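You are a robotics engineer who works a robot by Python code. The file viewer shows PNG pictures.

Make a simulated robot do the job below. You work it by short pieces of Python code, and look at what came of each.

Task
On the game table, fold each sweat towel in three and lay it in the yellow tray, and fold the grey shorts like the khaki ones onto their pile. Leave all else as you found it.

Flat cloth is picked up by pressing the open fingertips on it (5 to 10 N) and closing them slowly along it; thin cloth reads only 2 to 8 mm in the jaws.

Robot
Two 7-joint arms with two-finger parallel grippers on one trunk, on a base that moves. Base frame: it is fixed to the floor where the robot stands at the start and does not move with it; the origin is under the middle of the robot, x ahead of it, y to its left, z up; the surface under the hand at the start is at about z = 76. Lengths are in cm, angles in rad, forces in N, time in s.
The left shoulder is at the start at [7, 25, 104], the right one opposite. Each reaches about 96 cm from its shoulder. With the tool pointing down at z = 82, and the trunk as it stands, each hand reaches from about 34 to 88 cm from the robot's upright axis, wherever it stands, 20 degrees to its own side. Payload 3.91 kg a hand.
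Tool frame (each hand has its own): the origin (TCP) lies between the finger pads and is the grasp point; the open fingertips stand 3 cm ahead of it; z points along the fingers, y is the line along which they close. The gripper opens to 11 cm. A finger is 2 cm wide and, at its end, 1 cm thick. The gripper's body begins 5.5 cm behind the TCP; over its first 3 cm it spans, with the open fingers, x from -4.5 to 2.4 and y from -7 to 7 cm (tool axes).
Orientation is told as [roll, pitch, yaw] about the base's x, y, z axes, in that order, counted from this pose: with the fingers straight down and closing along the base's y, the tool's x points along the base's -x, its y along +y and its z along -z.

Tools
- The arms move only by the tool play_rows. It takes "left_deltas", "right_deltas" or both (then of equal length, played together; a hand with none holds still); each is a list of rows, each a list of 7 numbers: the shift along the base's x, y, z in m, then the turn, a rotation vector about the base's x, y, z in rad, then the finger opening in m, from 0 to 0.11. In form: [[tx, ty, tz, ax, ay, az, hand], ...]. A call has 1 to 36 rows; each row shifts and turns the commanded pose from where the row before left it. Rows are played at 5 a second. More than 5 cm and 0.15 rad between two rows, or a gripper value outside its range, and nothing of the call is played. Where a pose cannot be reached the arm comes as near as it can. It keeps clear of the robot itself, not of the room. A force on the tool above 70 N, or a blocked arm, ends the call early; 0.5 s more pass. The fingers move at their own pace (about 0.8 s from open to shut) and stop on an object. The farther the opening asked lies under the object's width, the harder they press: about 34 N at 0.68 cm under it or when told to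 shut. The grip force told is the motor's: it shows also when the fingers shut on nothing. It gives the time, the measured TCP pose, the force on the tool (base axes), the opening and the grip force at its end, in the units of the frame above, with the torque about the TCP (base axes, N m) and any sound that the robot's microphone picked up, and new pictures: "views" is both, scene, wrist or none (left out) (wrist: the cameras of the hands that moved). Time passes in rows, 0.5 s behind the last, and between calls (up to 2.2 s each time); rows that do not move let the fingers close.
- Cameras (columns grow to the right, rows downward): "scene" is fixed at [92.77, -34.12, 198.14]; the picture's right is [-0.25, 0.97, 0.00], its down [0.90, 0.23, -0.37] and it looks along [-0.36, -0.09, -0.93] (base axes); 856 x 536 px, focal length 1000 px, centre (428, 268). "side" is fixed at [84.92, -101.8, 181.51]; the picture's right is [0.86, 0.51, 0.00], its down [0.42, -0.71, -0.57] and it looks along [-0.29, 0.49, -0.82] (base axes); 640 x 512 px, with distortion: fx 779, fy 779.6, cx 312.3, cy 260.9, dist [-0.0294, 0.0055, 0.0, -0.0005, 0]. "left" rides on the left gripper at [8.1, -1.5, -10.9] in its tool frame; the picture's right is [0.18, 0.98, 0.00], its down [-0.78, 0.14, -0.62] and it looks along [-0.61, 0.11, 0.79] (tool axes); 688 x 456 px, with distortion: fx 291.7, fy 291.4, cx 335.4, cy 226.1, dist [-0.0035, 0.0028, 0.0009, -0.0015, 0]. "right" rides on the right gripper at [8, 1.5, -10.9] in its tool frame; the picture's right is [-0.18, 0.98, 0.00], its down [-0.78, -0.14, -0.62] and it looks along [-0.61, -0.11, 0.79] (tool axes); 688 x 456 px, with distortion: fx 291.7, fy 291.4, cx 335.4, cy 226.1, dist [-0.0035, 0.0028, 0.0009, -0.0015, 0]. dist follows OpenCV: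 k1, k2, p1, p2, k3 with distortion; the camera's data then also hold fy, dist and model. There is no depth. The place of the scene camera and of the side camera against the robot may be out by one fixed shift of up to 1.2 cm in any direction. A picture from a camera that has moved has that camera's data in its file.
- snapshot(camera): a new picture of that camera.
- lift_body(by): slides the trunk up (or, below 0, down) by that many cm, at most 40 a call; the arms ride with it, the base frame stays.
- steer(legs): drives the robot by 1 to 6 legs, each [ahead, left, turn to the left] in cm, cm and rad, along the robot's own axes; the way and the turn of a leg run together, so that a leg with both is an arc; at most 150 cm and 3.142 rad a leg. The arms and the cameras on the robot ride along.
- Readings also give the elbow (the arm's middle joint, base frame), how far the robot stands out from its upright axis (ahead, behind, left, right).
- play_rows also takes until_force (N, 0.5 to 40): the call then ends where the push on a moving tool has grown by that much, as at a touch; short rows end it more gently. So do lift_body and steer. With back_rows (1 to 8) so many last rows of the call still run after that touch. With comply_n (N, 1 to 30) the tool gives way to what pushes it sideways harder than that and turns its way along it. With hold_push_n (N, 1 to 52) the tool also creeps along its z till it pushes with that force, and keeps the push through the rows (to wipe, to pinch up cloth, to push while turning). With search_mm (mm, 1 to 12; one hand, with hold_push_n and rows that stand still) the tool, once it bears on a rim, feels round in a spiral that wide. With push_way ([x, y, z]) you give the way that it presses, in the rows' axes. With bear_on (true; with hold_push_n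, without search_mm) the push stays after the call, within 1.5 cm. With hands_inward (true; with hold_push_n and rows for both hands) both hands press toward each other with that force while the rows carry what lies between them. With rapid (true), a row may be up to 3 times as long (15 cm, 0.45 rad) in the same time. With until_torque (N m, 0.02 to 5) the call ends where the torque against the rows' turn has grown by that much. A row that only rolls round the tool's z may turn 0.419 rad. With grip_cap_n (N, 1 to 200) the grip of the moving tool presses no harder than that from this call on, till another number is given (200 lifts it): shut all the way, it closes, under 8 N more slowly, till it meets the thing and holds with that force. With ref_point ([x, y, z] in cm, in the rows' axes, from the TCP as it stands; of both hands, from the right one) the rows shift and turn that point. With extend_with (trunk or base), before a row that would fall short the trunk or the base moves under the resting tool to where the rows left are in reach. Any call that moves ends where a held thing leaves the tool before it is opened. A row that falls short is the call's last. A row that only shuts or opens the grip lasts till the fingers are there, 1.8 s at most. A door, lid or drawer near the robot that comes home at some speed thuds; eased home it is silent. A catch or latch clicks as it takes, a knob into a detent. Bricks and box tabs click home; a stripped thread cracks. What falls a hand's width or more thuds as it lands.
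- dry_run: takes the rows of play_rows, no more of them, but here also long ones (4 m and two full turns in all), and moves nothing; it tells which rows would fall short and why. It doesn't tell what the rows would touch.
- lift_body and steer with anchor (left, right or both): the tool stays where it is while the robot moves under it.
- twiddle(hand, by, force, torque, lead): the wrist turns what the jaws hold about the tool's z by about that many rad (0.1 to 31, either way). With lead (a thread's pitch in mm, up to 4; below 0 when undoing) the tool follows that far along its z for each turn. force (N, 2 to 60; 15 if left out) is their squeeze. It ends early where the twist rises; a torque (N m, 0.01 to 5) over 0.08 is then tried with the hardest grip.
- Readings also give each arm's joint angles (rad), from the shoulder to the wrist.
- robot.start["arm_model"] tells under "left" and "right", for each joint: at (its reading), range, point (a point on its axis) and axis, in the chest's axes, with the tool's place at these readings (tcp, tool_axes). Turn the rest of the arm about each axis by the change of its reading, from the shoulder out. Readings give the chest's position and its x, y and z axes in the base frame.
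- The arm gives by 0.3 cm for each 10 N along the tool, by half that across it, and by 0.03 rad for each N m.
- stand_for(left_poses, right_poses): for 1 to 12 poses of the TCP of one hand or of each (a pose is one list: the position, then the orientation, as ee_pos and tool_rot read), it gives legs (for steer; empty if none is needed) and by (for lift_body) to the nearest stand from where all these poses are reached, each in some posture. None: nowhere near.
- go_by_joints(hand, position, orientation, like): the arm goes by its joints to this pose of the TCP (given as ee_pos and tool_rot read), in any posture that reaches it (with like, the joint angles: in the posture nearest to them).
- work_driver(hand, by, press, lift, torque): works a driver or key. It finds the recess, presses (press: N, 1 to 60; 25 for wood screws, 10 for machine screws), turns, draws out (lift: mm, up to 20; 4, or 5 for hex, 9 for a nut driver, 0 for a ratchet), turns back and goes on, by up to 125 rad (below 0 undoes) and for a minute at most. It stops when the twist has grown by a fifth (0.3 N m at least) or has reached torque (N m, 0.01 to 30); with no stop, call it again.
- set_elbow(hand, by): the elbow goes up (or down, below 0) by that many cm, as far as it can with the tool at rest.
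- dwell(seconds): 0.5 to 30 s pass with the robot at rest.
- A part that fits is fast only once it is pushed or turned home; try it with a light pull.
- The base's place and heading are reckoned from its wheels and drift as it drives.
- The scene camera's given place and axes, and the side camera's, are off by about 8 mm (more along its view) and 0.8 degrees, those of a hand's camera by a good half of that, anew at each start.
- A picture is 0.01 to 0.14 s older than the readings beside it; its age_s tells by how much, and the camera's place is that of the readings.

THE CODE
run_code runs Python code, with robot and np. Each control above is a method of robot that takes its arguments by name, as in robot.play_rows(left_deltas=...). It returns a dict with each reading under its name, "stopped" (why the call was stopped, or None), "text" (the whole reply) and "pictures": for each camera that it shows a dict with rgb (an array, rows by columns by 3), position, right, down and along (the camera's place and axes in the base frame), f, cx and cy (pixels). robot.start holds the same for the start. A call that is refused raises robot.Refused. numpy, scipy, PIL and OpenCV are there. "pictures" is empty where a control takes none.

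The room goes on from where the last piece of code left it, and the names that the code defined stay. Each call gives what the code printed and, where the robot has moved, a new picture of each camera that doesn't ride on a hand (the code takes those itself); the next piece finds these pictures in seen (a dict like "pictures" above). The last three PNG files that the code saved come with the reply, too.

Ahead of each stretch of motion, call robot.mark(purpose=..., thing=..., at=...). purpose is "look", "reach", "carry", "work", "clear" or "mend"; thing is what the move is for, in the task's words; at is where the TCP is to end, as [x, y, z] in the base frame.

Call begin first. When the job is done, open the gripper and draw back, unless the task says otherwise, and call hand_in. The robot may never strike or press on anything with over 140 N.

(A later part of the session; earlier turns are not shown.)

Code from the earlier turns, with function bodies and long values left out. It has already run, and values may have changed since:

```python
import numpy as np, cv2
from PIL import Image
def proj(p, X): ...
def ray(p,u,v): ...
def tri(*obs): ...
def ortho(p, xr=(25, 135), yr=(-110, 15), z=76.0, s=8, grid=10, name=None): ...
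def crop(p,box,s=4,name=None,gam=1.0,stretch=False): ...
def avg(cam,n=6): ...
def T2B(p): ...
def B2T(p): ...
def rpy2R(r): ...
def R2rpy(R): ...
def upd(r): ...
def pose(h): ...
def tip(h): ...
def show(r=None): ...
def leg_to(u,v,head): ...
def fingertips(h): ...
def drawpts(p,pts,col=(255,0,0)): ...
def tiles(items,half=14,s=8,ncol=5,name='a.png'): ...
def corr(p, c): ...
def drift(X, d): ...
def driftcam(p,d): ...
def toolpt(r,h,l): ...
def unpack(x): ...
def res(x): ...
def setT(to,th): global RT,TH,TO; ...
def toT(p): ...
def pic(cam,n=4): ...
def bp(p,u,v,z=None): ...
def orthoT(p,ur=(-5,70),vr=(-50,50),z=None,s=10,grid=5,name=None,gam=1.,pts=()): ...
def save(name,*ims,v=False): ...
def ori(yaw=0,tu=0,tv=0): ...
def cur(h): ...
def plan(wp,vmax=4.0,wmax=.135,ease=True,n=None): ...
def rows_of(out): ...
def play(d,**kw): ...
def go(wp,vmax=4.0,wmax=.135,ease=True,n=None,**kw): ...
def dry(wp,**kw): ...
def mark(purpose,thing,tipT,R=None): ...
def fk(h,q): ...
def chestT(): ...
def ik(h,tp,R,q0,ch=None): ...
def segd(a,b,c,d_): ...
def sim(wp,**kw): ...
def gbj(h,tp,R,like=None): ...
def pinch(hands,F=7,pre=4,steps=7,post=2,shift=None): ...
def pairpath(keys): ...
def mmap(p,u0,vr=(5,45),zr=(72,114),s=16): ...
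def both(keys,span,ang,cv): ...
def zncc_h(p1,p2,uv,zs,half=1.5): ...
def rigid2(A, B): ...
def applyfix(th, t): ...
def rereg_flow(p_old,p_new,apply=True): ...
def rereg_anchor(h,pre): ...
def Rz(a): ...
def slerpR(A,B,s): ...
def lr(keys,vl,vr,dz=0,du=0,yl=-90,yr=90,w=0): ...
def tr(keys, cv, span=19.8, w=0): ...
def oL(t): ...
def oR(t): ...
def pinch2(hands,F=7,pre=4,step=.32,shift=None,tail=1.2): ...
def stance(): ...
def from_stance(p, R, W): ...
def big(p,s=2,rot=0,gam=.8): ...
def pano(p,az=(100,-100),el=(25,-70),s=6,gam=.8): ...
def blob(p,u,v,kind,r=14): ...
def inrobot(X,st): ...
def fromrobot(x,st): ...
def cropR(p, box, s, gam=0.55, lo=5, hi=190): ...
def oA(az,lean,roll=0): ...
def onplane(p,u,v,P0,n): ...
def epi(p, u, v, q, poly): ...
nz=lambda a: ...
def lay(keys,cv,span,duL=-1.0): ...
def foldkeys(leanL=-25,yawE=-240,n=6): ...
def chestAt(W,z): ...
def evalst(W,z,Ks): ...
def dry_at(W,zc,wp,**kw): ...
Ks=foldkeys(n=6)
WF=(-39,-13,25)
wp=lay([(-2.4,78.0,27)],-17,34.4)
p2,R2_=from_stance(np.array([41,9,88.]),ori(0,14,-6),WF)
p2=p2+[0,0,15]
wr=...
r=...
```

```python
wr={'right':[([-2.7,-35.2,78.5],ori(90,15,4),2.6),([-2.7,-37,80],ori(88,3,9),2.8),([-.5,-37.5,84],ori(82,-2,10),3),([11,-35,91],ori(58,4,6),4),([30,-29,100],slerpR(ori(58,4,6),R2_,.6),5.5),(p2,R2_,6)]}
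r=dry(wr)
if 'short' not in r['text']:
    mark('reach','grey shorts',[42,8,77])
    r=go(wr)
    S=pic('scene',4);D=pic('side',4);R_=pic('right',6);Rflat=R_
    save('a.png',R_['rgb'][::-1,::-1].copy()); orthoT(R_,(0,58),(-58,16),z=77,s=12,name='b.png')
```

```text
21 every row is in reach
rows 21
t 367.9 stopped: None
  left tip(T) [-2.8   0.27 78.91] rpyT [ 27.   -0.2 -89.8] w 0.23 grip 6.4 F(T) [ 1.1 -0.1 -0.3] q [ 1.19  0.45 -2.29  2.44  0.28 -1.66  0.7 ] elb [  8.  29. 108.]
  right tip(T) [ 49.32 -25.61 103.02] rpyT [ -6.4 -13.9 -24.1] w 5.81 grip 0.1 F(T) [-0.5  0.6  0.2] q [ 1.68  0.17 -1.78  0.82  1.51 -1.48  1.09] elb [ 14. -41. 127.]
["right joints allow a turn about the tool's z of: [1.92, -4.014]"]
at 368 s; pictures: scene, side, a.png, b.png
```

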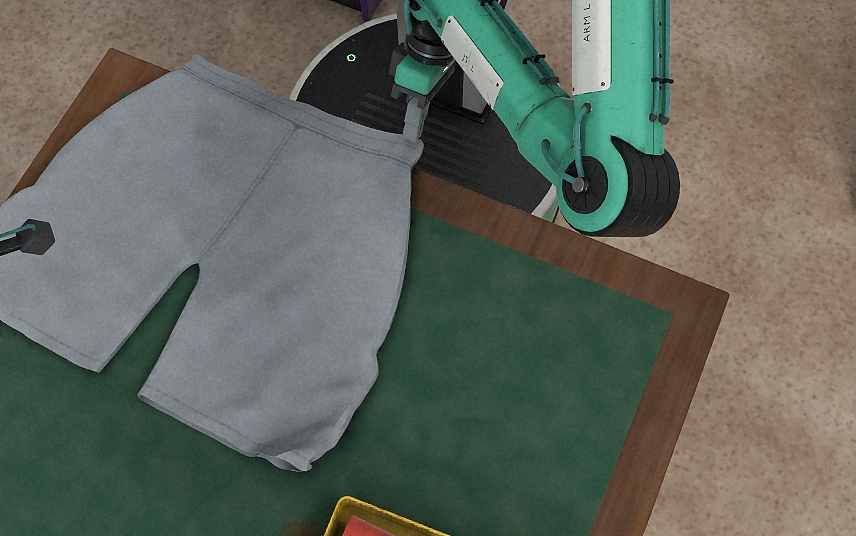

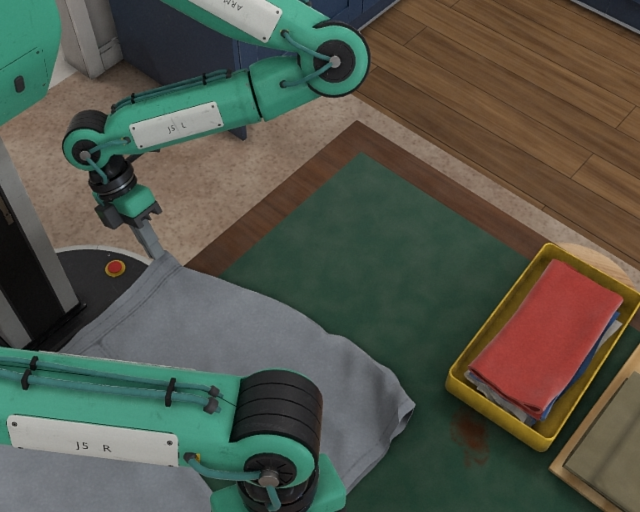

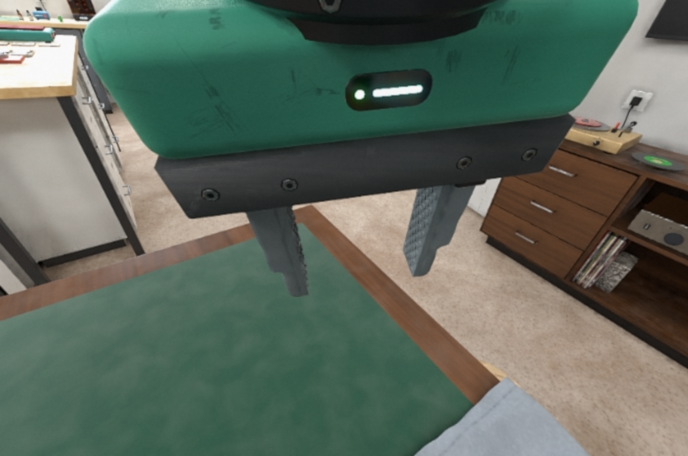

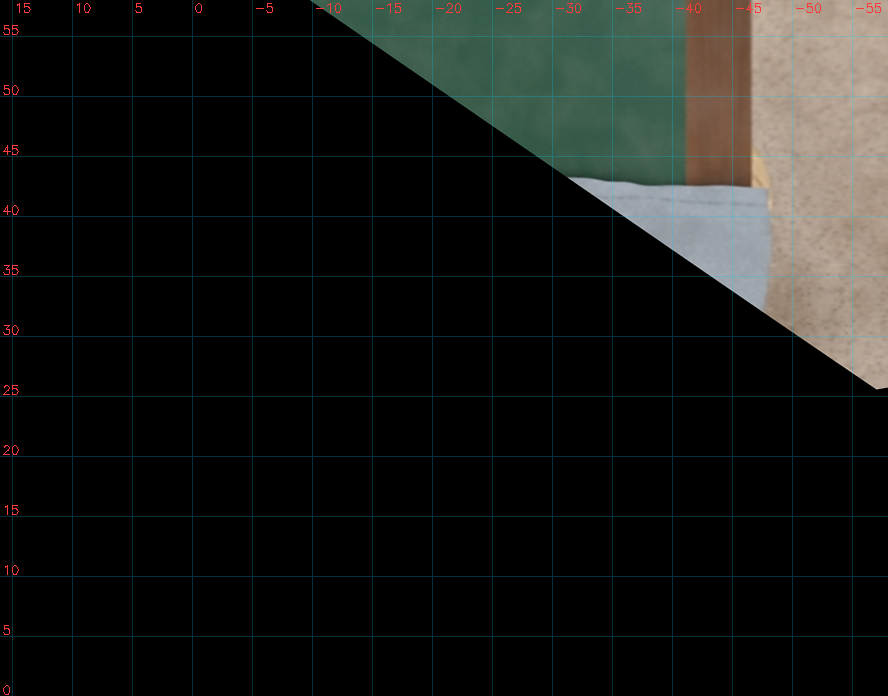

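```python
Sb=pic('scene',6); preL=cur('left'); stb=stance()
r=upd(robot.steer(legs=[leg_to(WF[0],WF[1],np.radians(WF[2]))],anchor='left')); show(); print(stance())
if not r['stopped']:
    r=upd(robot.lift_body(by=-15,anchor='left')); show()
S=pic('scene',6);D=pic('side',6);R_=pic('right',6)
save('a.png',R_['rgb'][::-1,::-1].copy())
print('left told moved by',(cur('left')[0]-preL[0]).round(2))
save('b.png',crop(Sb,(380,90,450,180),6),crop(S,(380,90,450,180),6))
```

```text
t 371.9 stopped: None
  left tip(T) [-2.54 -0.15 78.9 ] rpyT [ 26.9   0.2 -90.3] w 0.2 grip 6.6 F(T) [ 0.9  0.1 -0.6] q [ 1.35  0.18 -2.15  2.14  0.53 -1.3   0.28] elb [-10.  34. 113.]
  right tip(T) [ 41.34   8.2  102.98] rpyT [ -6.4 -14.    0.3] w 5.81 grip 0.1 F(T) [-0.8  0.4  0.2] q [ 1.68  0.17 -1.78  0.82  1.51 -1.48  1.09] elb [ 16. -21. 127.]
(np.float64(-39.439828531331486), np.float64(-12.944361455177981), np.float64(24.421429519235534))
t 374.9 stopped: None
  left tip(T) [-2.54 -0.15 78.97] rpyT [ 26.9   0.1 -90.2] w 0.2 grip 6.0 F(T) [ 1.1  0.1 -0.5] q [ 1.6   0.22 -1.91  2.34  0.89 -1.41  0.24] elb [-10.  35. 108.]
  right tip(T) [41.31  8.21 88.05] rpyT [ -6.4 -14.1   0.3] w 5.81 grip 0.0 F(T) [-0.5  0.4  0.3] q [ 1.68  0.17 -1.78  0.82  1.51 -1.48  1.09] elb [ 16. -21. 112.]
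left told moved by [ 0.27 -0.42  0.06]
at 375 s; pictures: scene, side, a.png, b.png
```

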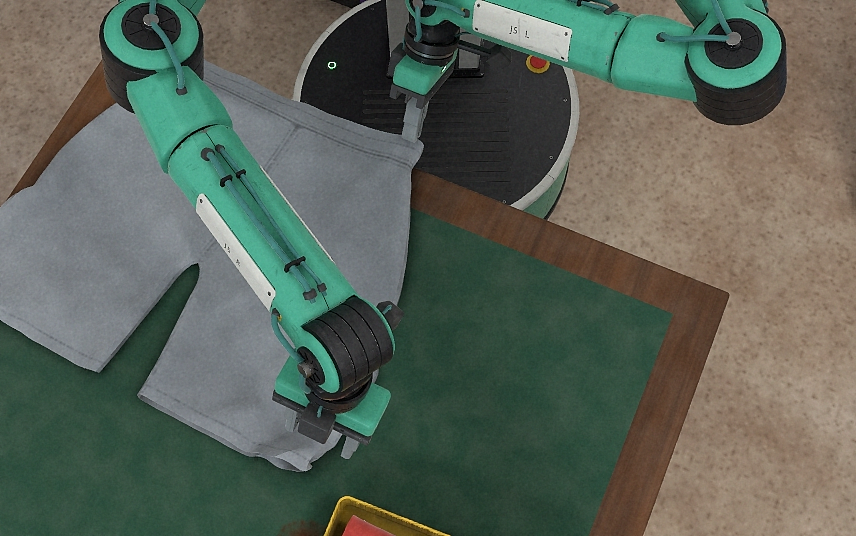

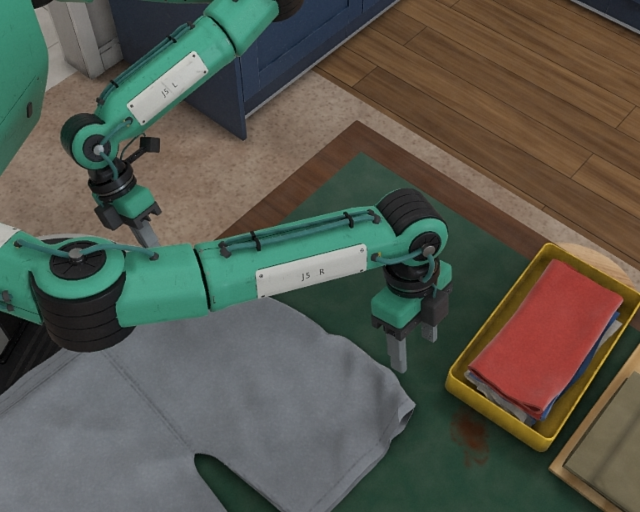

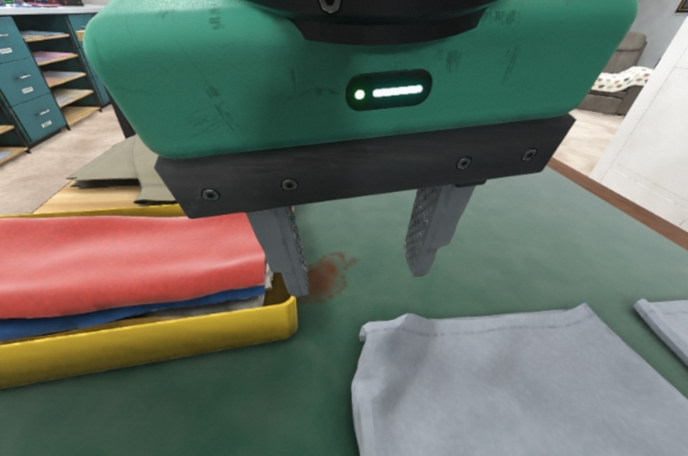

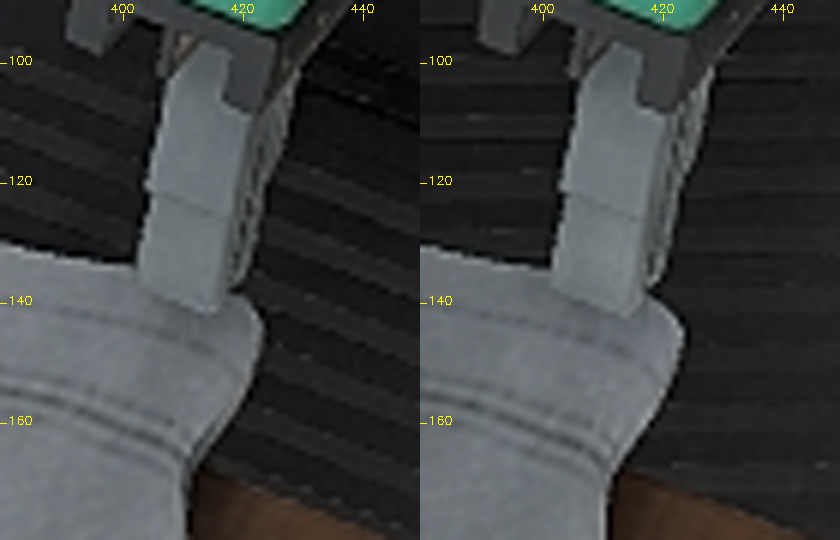

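```python
rereg_anchor('left',preL); show()
R_=pic('right',8)
tips=[B2T(x) for x in fingertips('right')]; print(np.round(tips,1))
save('a.png',crop(drawpts(D,tips),(360,320,450,450),6),crop(drawpts(S,tips),(250,400,370,490),6)[:780] if False else crop(drawpts(S,tips),(250,380,370,510),6))
Image.fromarray(cropR(R_,(200,0,360,170),6,gam=.9,lo=30,hi=190)).save('b.png')
orthoT(R_,(28,52),(-8,18),z=77,s=30,name='c.png')
```

```text
fix deg 0.46 at hand [-0.27  0.42 -0.06]
t 374.9 stopped: None
  left tip(T) [-2.8   0.27 78.97] rpyT [ 26.9   0.1 -89.8] w 0.2 grip 6.0 F(T) [ 1.1  0.1 -0.5] q [ 1.6   0.22 -1.91  2.34  0.89 -1.41  0.24] elb [-10.  36. 108.]
  right tip(T) [40.97  8.99 88.05] rpyT [ -6.4 -14.1   0.8] w 5.81 grip 0.0 F(T) [-0.5  0.4  0.3] q [ 1.68  0.17 -1.78  0.82  1.51 -1.48  1.09] elb [ 16. -20. 112.]
[[41.  12.4 87.7]
 [40.9  5.6 88.4]]
at 375 s; pictures: a.png, b.png, c.png
```

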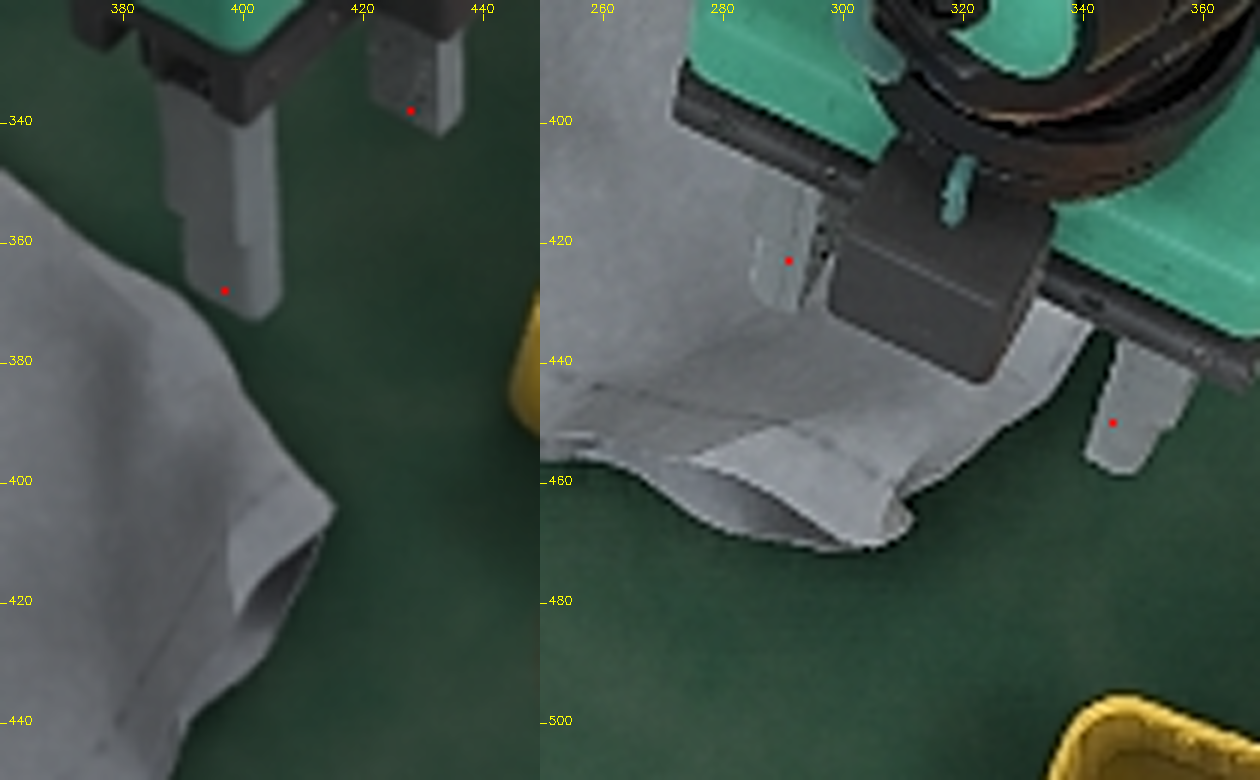

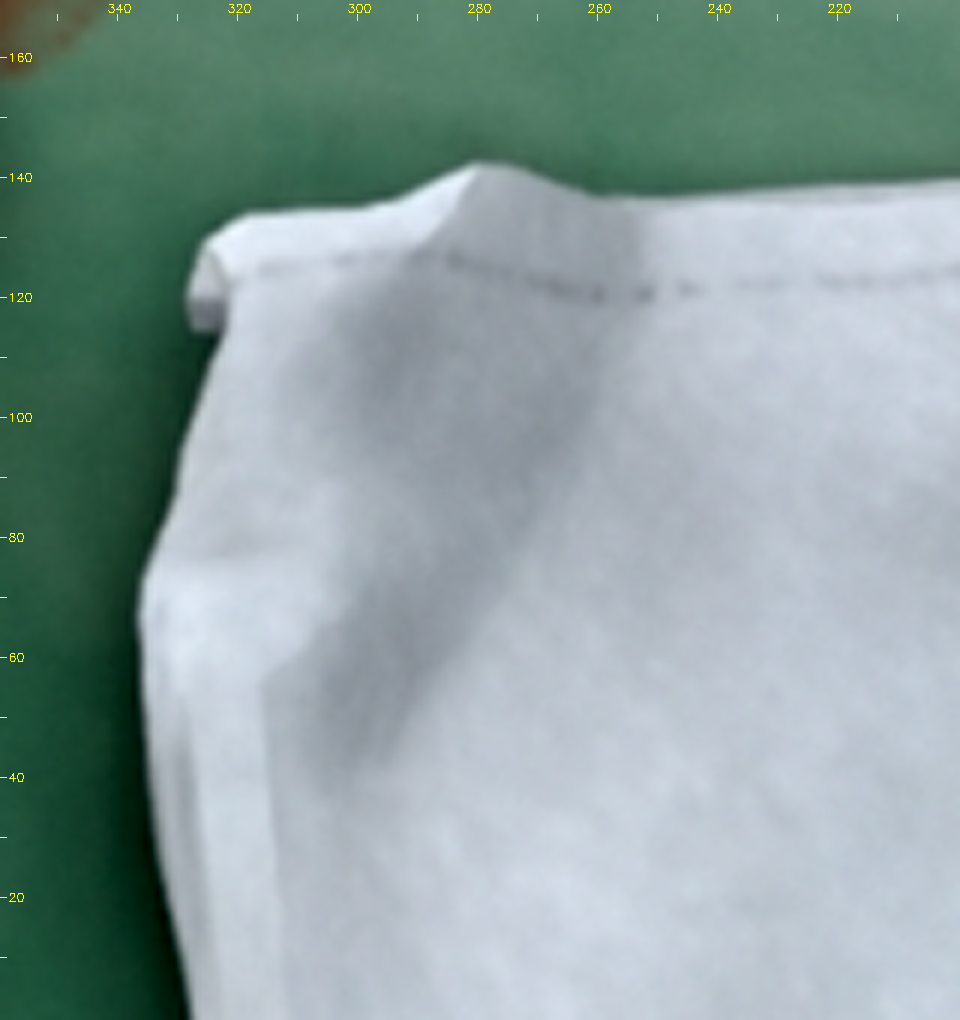

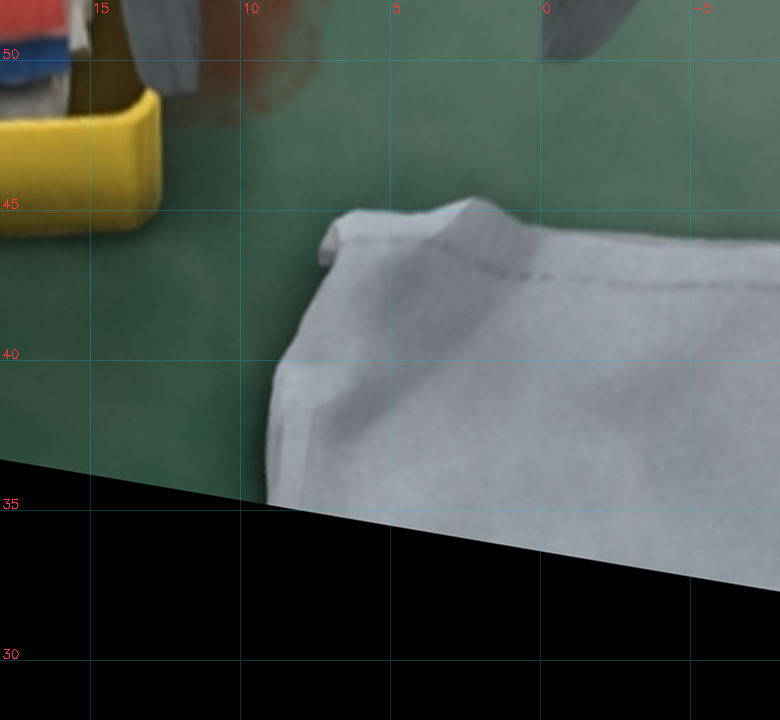

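```python
RH=ori(0,10,-4)
wp={'right':[([39.8,8.2,81.5],RH,5.4),([39.3,7.9,77.3],RH,5.4)]}
r=dry(wp,vmax=2.5)
if 'short' not in r['text']:
    r=go(wp,vmax=2.5)
    r=pinch2(['right'],F=6,pre=4,step=.38,shift={'right':[0,-1.6,-.15]})
    R_=pic('right',8);D=pic('side',4)
    Image.fromarray(cropR(R_,(230,70,430,260),5,gam=.8,lo=20,hi=190)).save('b.png'); crop(D,(330,330,450,470),6,'a.png')
```

```text
6 every row is in reach
rows 6
t 377.2 stopped: None
  left tip(T) [-2.79  0.26 78.92] rpyT [ 26.9   0.1 -89.8] w 0.2 grip 5.8 F(T) [ 1.1  0.2 -0.5] q [ 1.6   0.22 -1.91  2.34  0.89 -1.41  0.24] elb [-10.  36. 108.]
  right tip(T) [39.25  7.94 77.23] rpyT [ -4.  -10.    0.2] w 5.41 grip 0.1 F(T) [-0.6  0.3  0.2] q [ 1.54  0.21 -1.78  0.87  1.49 -1.36  1.13] elb [ 16. -22. 106.]
["right joints allow a turn about the tool's z of: [1.92, -4.014]"]
t 381.2 stopped: None
  left tip(T) [-2.82  0.27 78.95] rpyT [ 26.9   0.1 -89.8] w 0.2 grip 6.1 F(T) [ 1.2  0.2 -0.4] q [ 1.6   0.22 -1.91  2.34  0.89 -1.41  0.24] elb [-10.  36. 108.]
  right tip(T) [39.51  6.4  76.42] rpyT [ -3.6 -10.1   0.4] w 0.36 grip 5.8 F(T) [-0.9  2.7  6.5] q [ 1.52  0.26 -1.78  0.92  1.48 -1.34  1.13] elb [ 17. -24. 106.]
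at 381 s; pictures: scene, side, b.png, a.png
```

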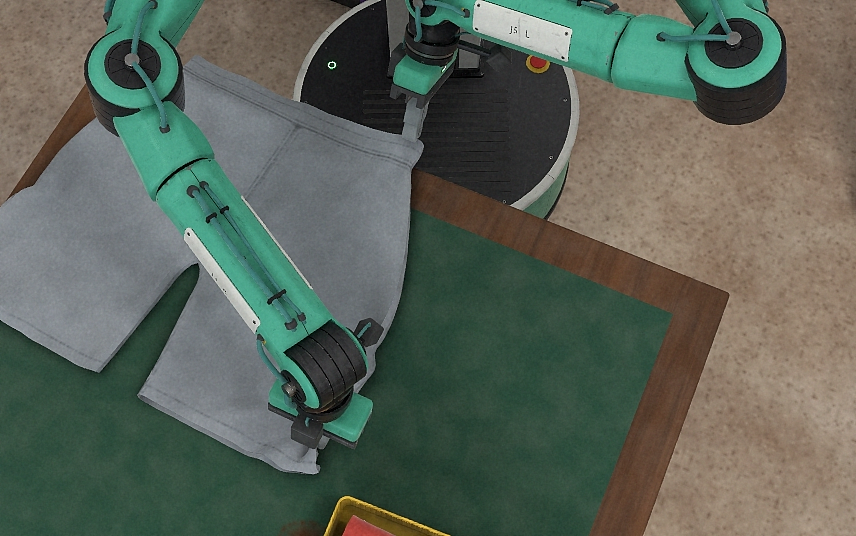

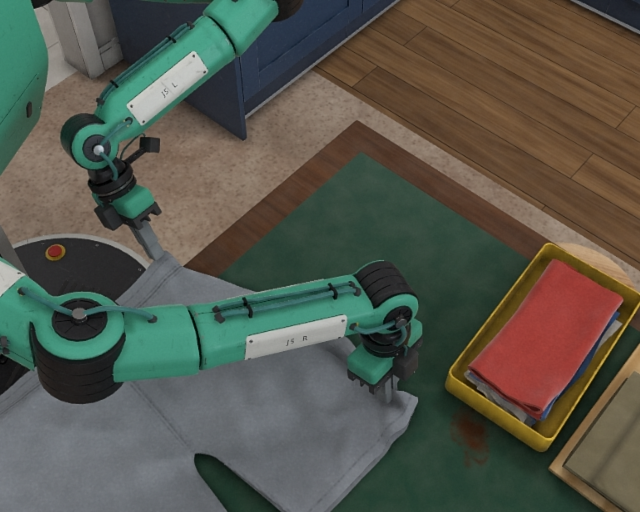

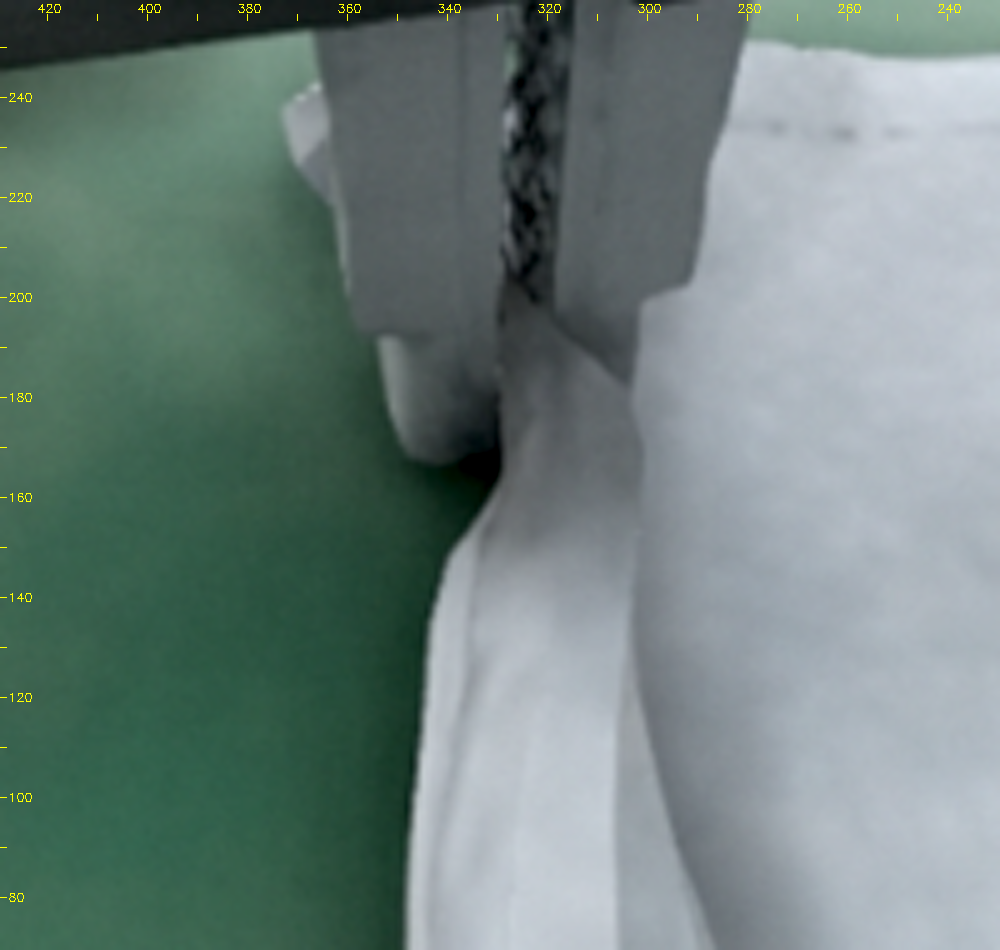

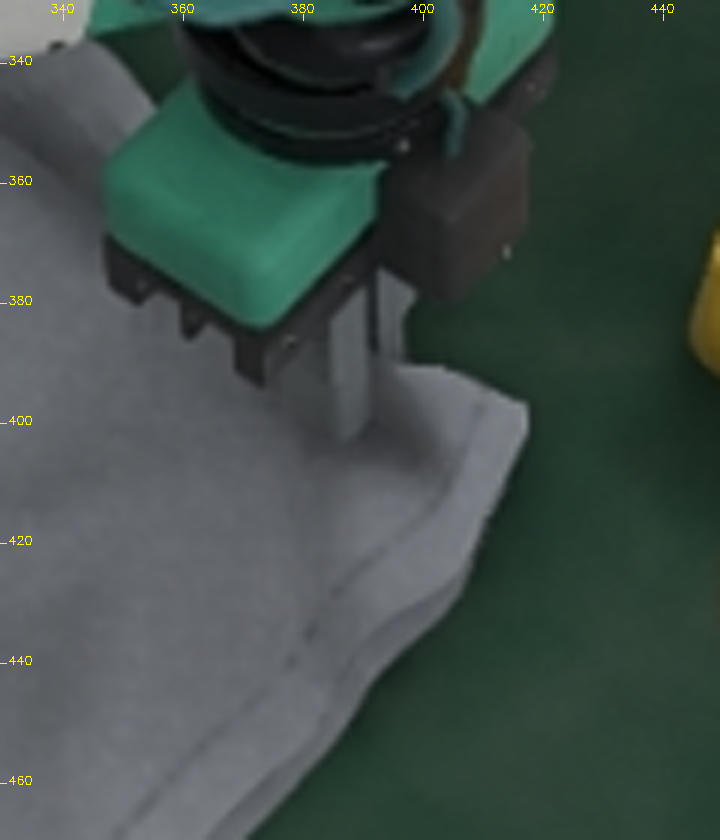

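```python
def foldwp(ss,A1=(-3.2,-33.6,78.9),H1=(38.2,-45.6,78.5),yawE=-245,leanL=-18):
    wp={'left':[],'right':[]}; A1=np.array(A1); H1=np.array(H1)
    for s in ss:
        a=np.pi*s; f=(1-np.cos(a))/2
        pa=FA0+(A1-FA0)*f+[0,0,13.8*np.sin(a)]; ph=FH0+(H1-FH0)*f+[0,0,24*np.sin(a)]
        wp['left'].append((pa,ori(-90+(yawE+90)*s,27*(1-s)+8*s,leanL*s),0)); wp['right'].append((ph,ori(0,10,-4+42*s),0))
    return wp
FA0=cur('left')[0]; FH0=cur('right')[0]
wp=foldwp(np.linspace(0,1,11)[1:])
o=plan(wp,3.2,.13); print(np.linalg.norm(o['left'][0]-o['right'][0],axis=1).round(1))
sim(wp,vmax=3.2,wmax=.13); r=dry(wp,vmax=3.2,wmax=.13)
a=orthoT(Sb,(-8,50),(-52,14),z=77,s=14,gam=1); a=np.clip((a.astype(float)-50)*2,0,255).astype(np.uint8); Image.fromarray(a).save('b.png')
```

```text
[42.8 42.8 42.7 42.7 42.7 42.6 42.6 42.6 42.7 42.7 42.7 42.8 42.8 42.9
 42.9 42.9 43.  43.  43.  43.1 43.1 43.1 43.1 43.1 43.1 43.1 43.1]
2  l e0.0 q[ 1.7  0.2 -1.9  2.3  1.  -1.4  0.1] elb[-11.  36. 112.] r e0.0 q[ 1.6  0.3 -1.7  1.   1.5 -1.4  1.1] elb[ 17. -26. 108.] gap 33.7
5  l e0.0 q[ 1.8  0.2 -1.8  2.3  1.2 -1.3 -0.3] elb[-10.  35. 116.] r e0.0 q[ 1.7  0.5 -1.7  1.2  1.6 -1.4  1.1] elb[ 18. -32. 112.] gap 32.9
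8  l e0.0 q[ 1.8  0.1 -1.7  2.2  1.4 -1.3 -0.6] elb[ -9.  31. 119.] r e0.0 q[ 1.8  0.7 -1.6  1.3  1.6 -1.5  1.1] elb[ 17. -40. 114.] gap 30.7
11  l e0.0 q[ 1.9 -0.  -1.6  2.1  1.4 -1.3 -0.9] elb[ -7.  27. 120.] r e0.0 q[ 1.8  0.9 -1.6  1.4  1.7 -1.5  1. ] elb[ 14. -48. 114.] gap 29.4
14  l e0.0 q[ 1.9 -0.2 -1.6  2.   1.5 -1.3 -1.2] elb[ -6.  21. 120.] r e0.0 q[ 1.8  1.1 -1.5  1.5  1.7 -1.5  0.9] elb[ 10. -56. 113.] gap 28.9
17  l e0.0 q[ 1.8 -0.3 -1.6  1.9  1.5 -1.2 -1.5] elb[ -5.  16. 118.] r e0.0 q[ 1.8  1.3 -1.5  1.5  1.8 -1.4  0.7] elb[  5. -61. 110.] gap 29.1
20  l e0.8 q[ 1.6 -0.4 -1.6  1.8  1.3 -1.3 -1.9] elb[ -3.  13. 109.] r e0.0 q[ 1.7  1.4 -1.6  1.5  2.  -1.3  0.4] elb[  1. -65. 109.] gap 30.1
23  l e2.4 q[ 1.3 -0.4 -1.6  1.8  1.1 -1.4 -2.3] elb[-4. 13. 98.] r e0.0 q[ 1.5  1.5 -1.6  1.4  2.2 -1.1  0.2] elb[ -1. -66. 108.] gap 30.4
26  l e1.9 q[ 1.1 -0.4 -1.6  1.7  1.  -1.5 -2.7] elb[-7. 12. 92.] r e0.0 q[ 1.4  1.5 -1.7  1.3  2.4 -1.  -0.1] elb[ -0. -66. 107.] gap 30.0
26 left hand would fall short: row 21, 22, 23 (row 21: joint 2 at its end (1 is at the shoulder); short by 0.8 cm and 0.052 rad; no clear posture reaches the last pose from here; it does with the base -7.1 cm ahead and -7.1 to the left; it does with the tool turned by [-0.262, -0.052, 0.0] rad about the base axes; with extend_with the robot looks for a place from which the rows are in reach)
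at 381 s; pictures: scene, side, b.png
```

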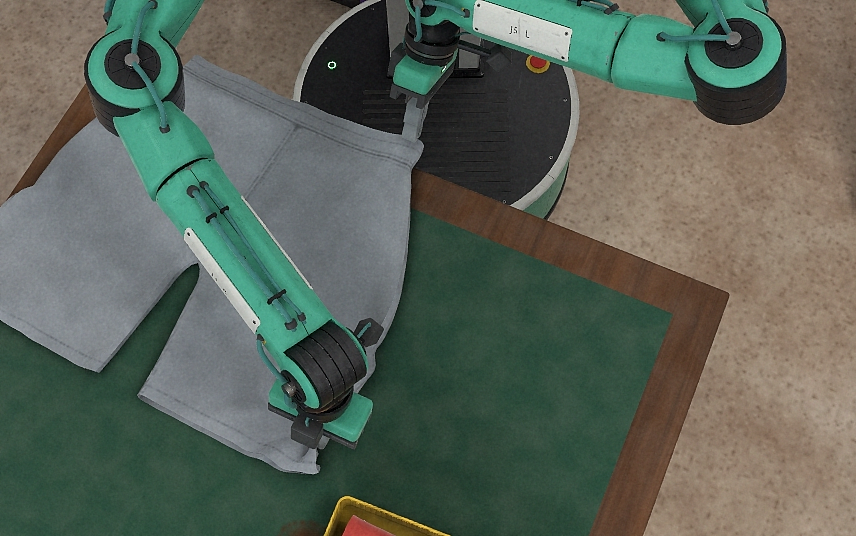

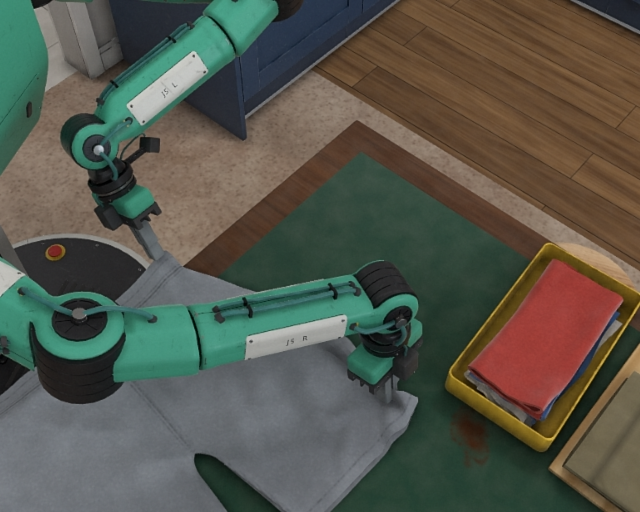

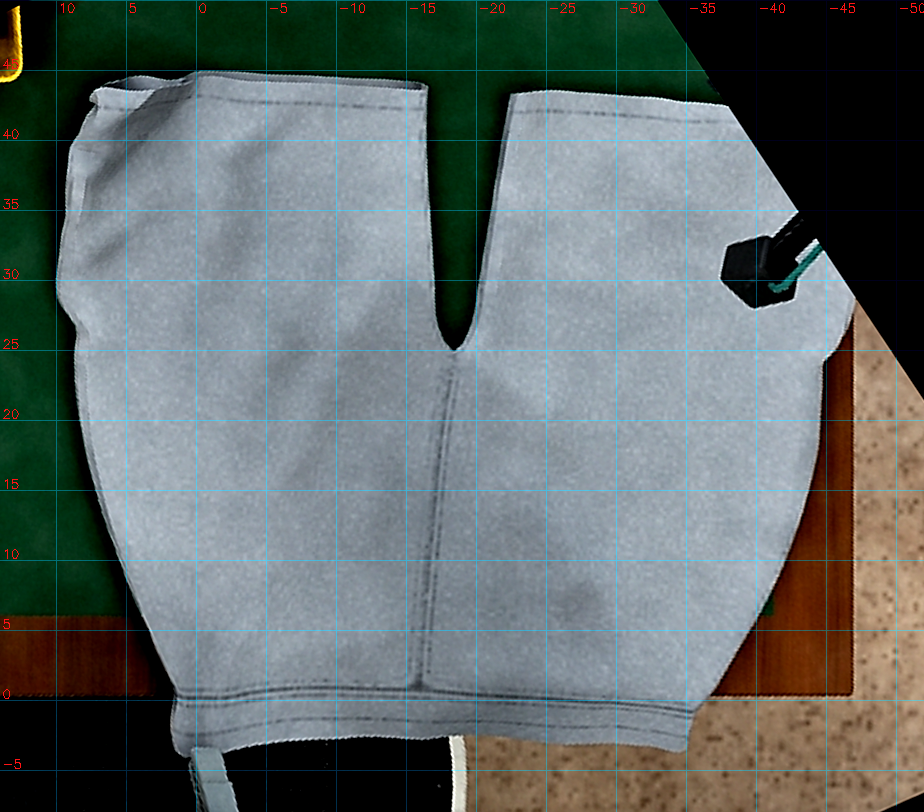

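```python
def foldwp(ss,A1=(-3.0,-33.1,78.9),H1=(38.2,-45.4,78.5),yawE=-245,leanL=-30,tuE=0):
    wp={'left':[],'right':[]}; A1=np.array(A1); H1=np.array(H1)
    for s in ss:
        a=np.pi*s; f=(1-np.cos(a))/2
        pa=FA0+(A1-FA0)*f+[0,0,13.6*np.sin(a)]; ph=FH0+(H1-FH0)*f+[0,0,24*np.sin(a)]
        wp['left'].append((pa,ori(-90+(yawE+90)*s,27*(1-f)+tuE*f,leanL*f),0)); wp['right'].append((ph,ori(0,10,-4+42*s),0))
    return wp
for ln,tu in((-24,0),(-24,-6),(-30,0),(-30,-6)):
    print(ln,tu,end=' '); r=dry(foldwp(np.linspace(0,1,11)[1:],leanL=ln,tuE=tu),vmax=3.2,wmax=.13)
```

```text
-24 0 26 every row is in reach
-24 -6 26 every row is in reach
-30 0 26 every row is in reach
-30 -6 26 every row is in reach
at 381 s; pictures: scene, side
```

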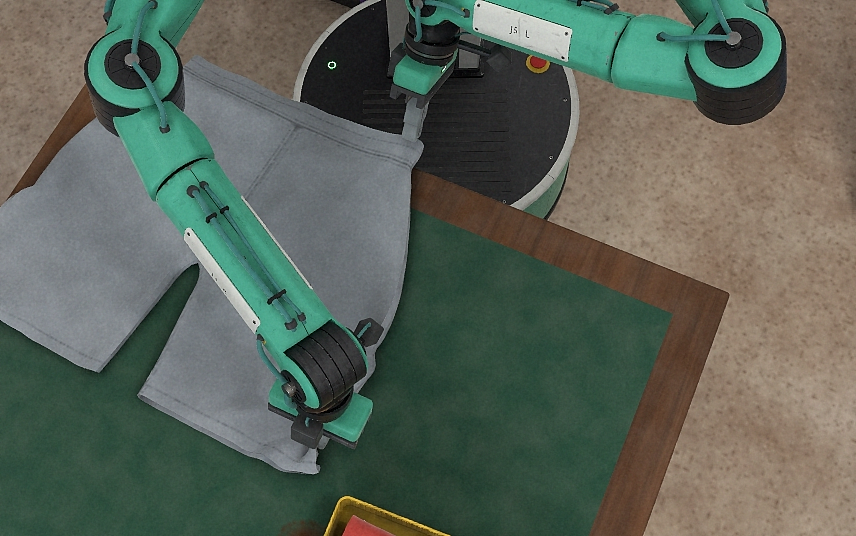

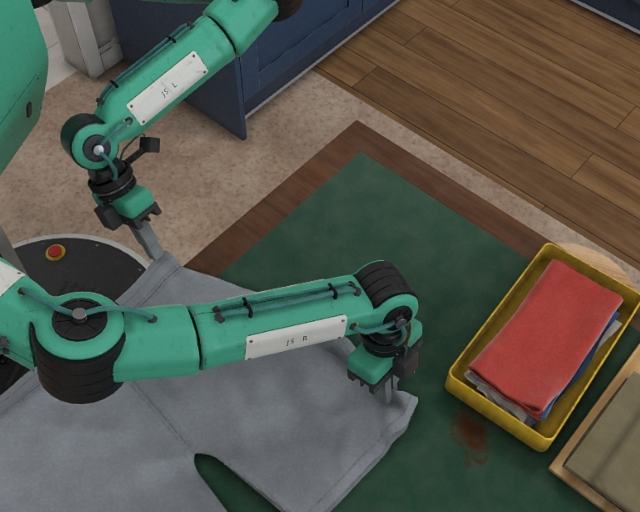

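```python
mark('work','grey shorts',[38.2,-45.4,78.5],ori(0,10,38))
wp=foldwp(np.linspace(0,.9,10)[1:],leanL=-24,tuE=0)
r=go(wp,vmax=3.0,wmax=.125)
S=pic('scene',3);D=pic('side',3);L=pic('left',3);R_=pic('right',3)
save('a.png',R_['rgb'][::-1,::-1].copy(),L['rgb'][::-1,::-1].copy())
a=orthoT(S,(-8,50),(-52,14),z=77.3,s=14,gam=1); a=np.clip((a.astype(float)-40)*1.8,0,255).astype(np.uint8); Image.fromarray(a).save('b.png')
```

```text
rows 26
t 387.5 stopped: None
  left tip(T) [ -3.   -32.32  83.11] rpyT [ 15.4  18.  132.8] w 0.2 grip 6.3 F(T) [ 1.   0.1 -0.3] q [ 1.61 -0.37 -1.7   1.7   1.54 -1.02 -2.36] elb [ -3.  13. 109.]
  right tip(T) [ 38.2  -44.18  85.62] rpyT [33.4 -9.3 -2.7] w 0.33 grip 4.9 F(T) [-0.   1.5 -1.3] q [ 1.47  1.5  -1.56  1.41  2.1  -1.15  0.21] elb [ -1. -66. 107.]
["left joints allow a turn about the tool's z of: [0.524, -5.411]", "right joints allow a turn about the tool's z of: [2.793, -3.142]"]
at 388 s; pictures: scene, side, a.png, b.png
```

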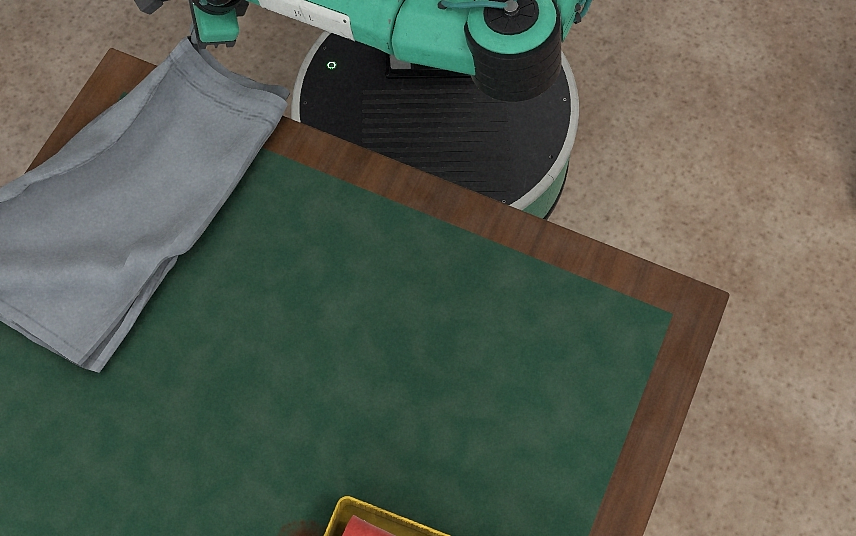

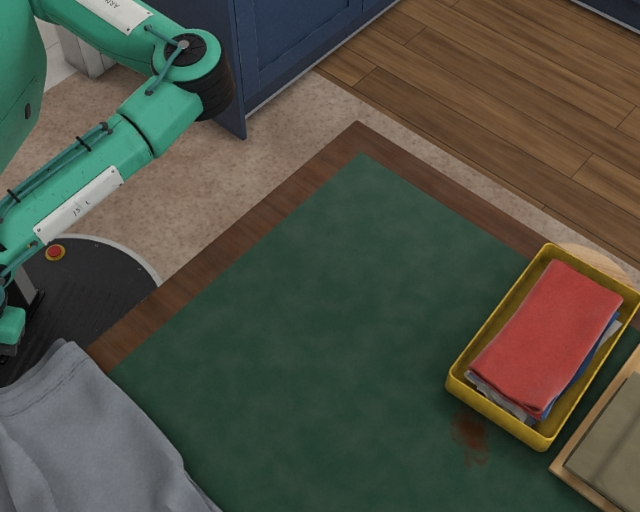

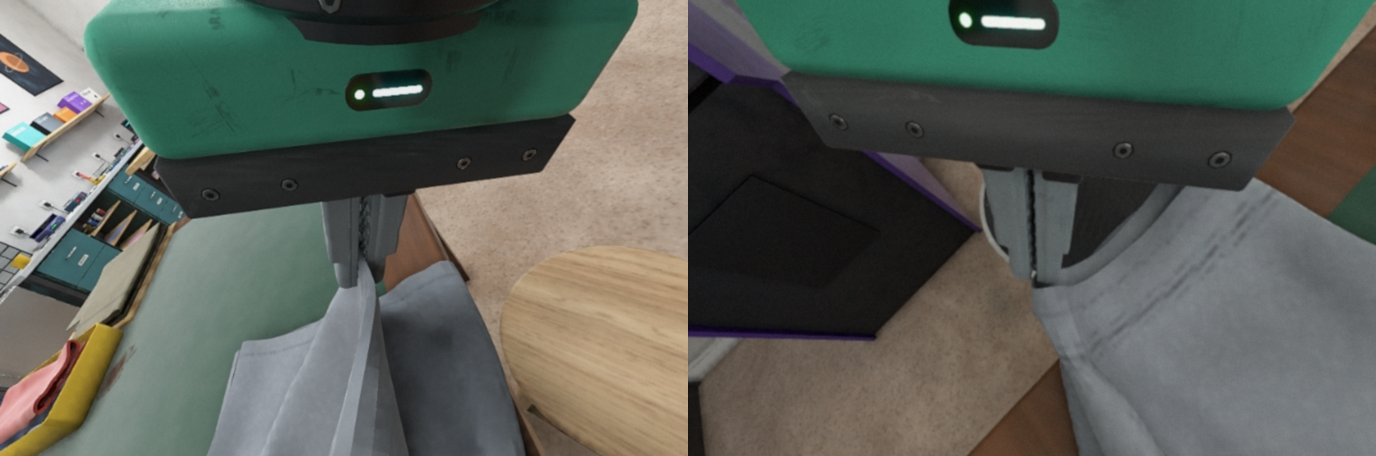

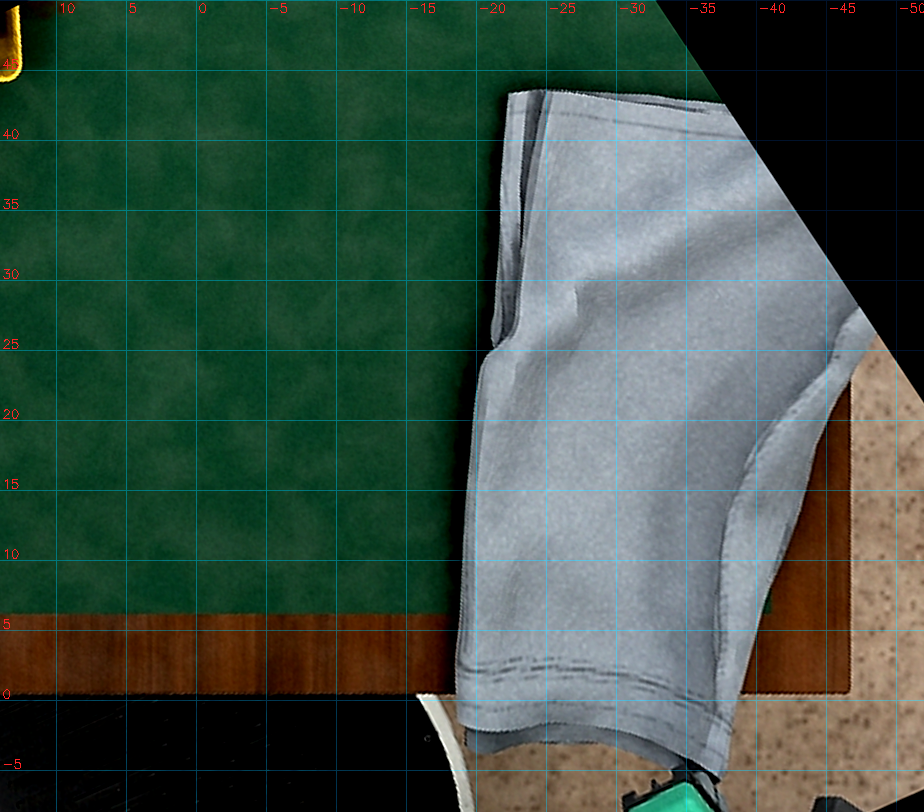

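```python
print('lower hem corner',bp(R_,688-452,456-263,76.8).round(1))
wp=foldwp([.95,1.0],A1=(-2.6,-32.5,78.9),H1=(38.3,-44.6,78.5),leanL=-24,tuE=0)
r=dry(wp,vmax=2)
if 'short' not in r['text']:
    r=go(wp,vmax=2)
    S=pic('scene',4);D=pic('side',3);L=pic('left',4);R_=pic('right',4)
    save('a.png',R_['rgb'][::-1,::-1].copy(),L['rgb'][::-1,::-1].copy())
    a=orthoT(S,(-8,50),(-52,-10),z=78,s=16,gam=1); a=np.clip((a.astype(float)-40)*1.8,0,255).astype(np.uint8); Image.fromarray(a).save('b.png')
    Image.fromarray(cropR(R_,(170,0,470,280),3,gam=.8,lo=20,hi=190)).save('c.png')
```

```text
lower hem corner [ 42.  -48.2  76.8]
6 every row is in reach
rows 6
t 389.3 stopped: None
  left tip(T) [ -2.61 -32.57  78.87] rpyT [ 10.7  21.5 117.1] w 0.2 grip 5.3 F(T) [ 0.7  0.2 -0.1] q [ 1.54 -0.38 -1.78  1.66  1.5  -0.96 -2.64] elb [ -3.  13. 106.]
  right tip(T) [ 38.29 -44.62  78.46] rpyT [38.6 -9.4 -3.5] w 0.33 grip 5.2 F(T) [ 0.3  1.2 -1.1] q [ 1.38  1.47 -1.68  1.32  2.33 -1.   -0.02] elb [ -0. -66. 107.]
["left joints allow a turn about the tool's z of: [0.349, -5.76]", "right joints allow a turn about the tool's z of: [2.967, -2.967]"]
at 389 s; pictures: scene, side, a.png, b.png, c.png
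```

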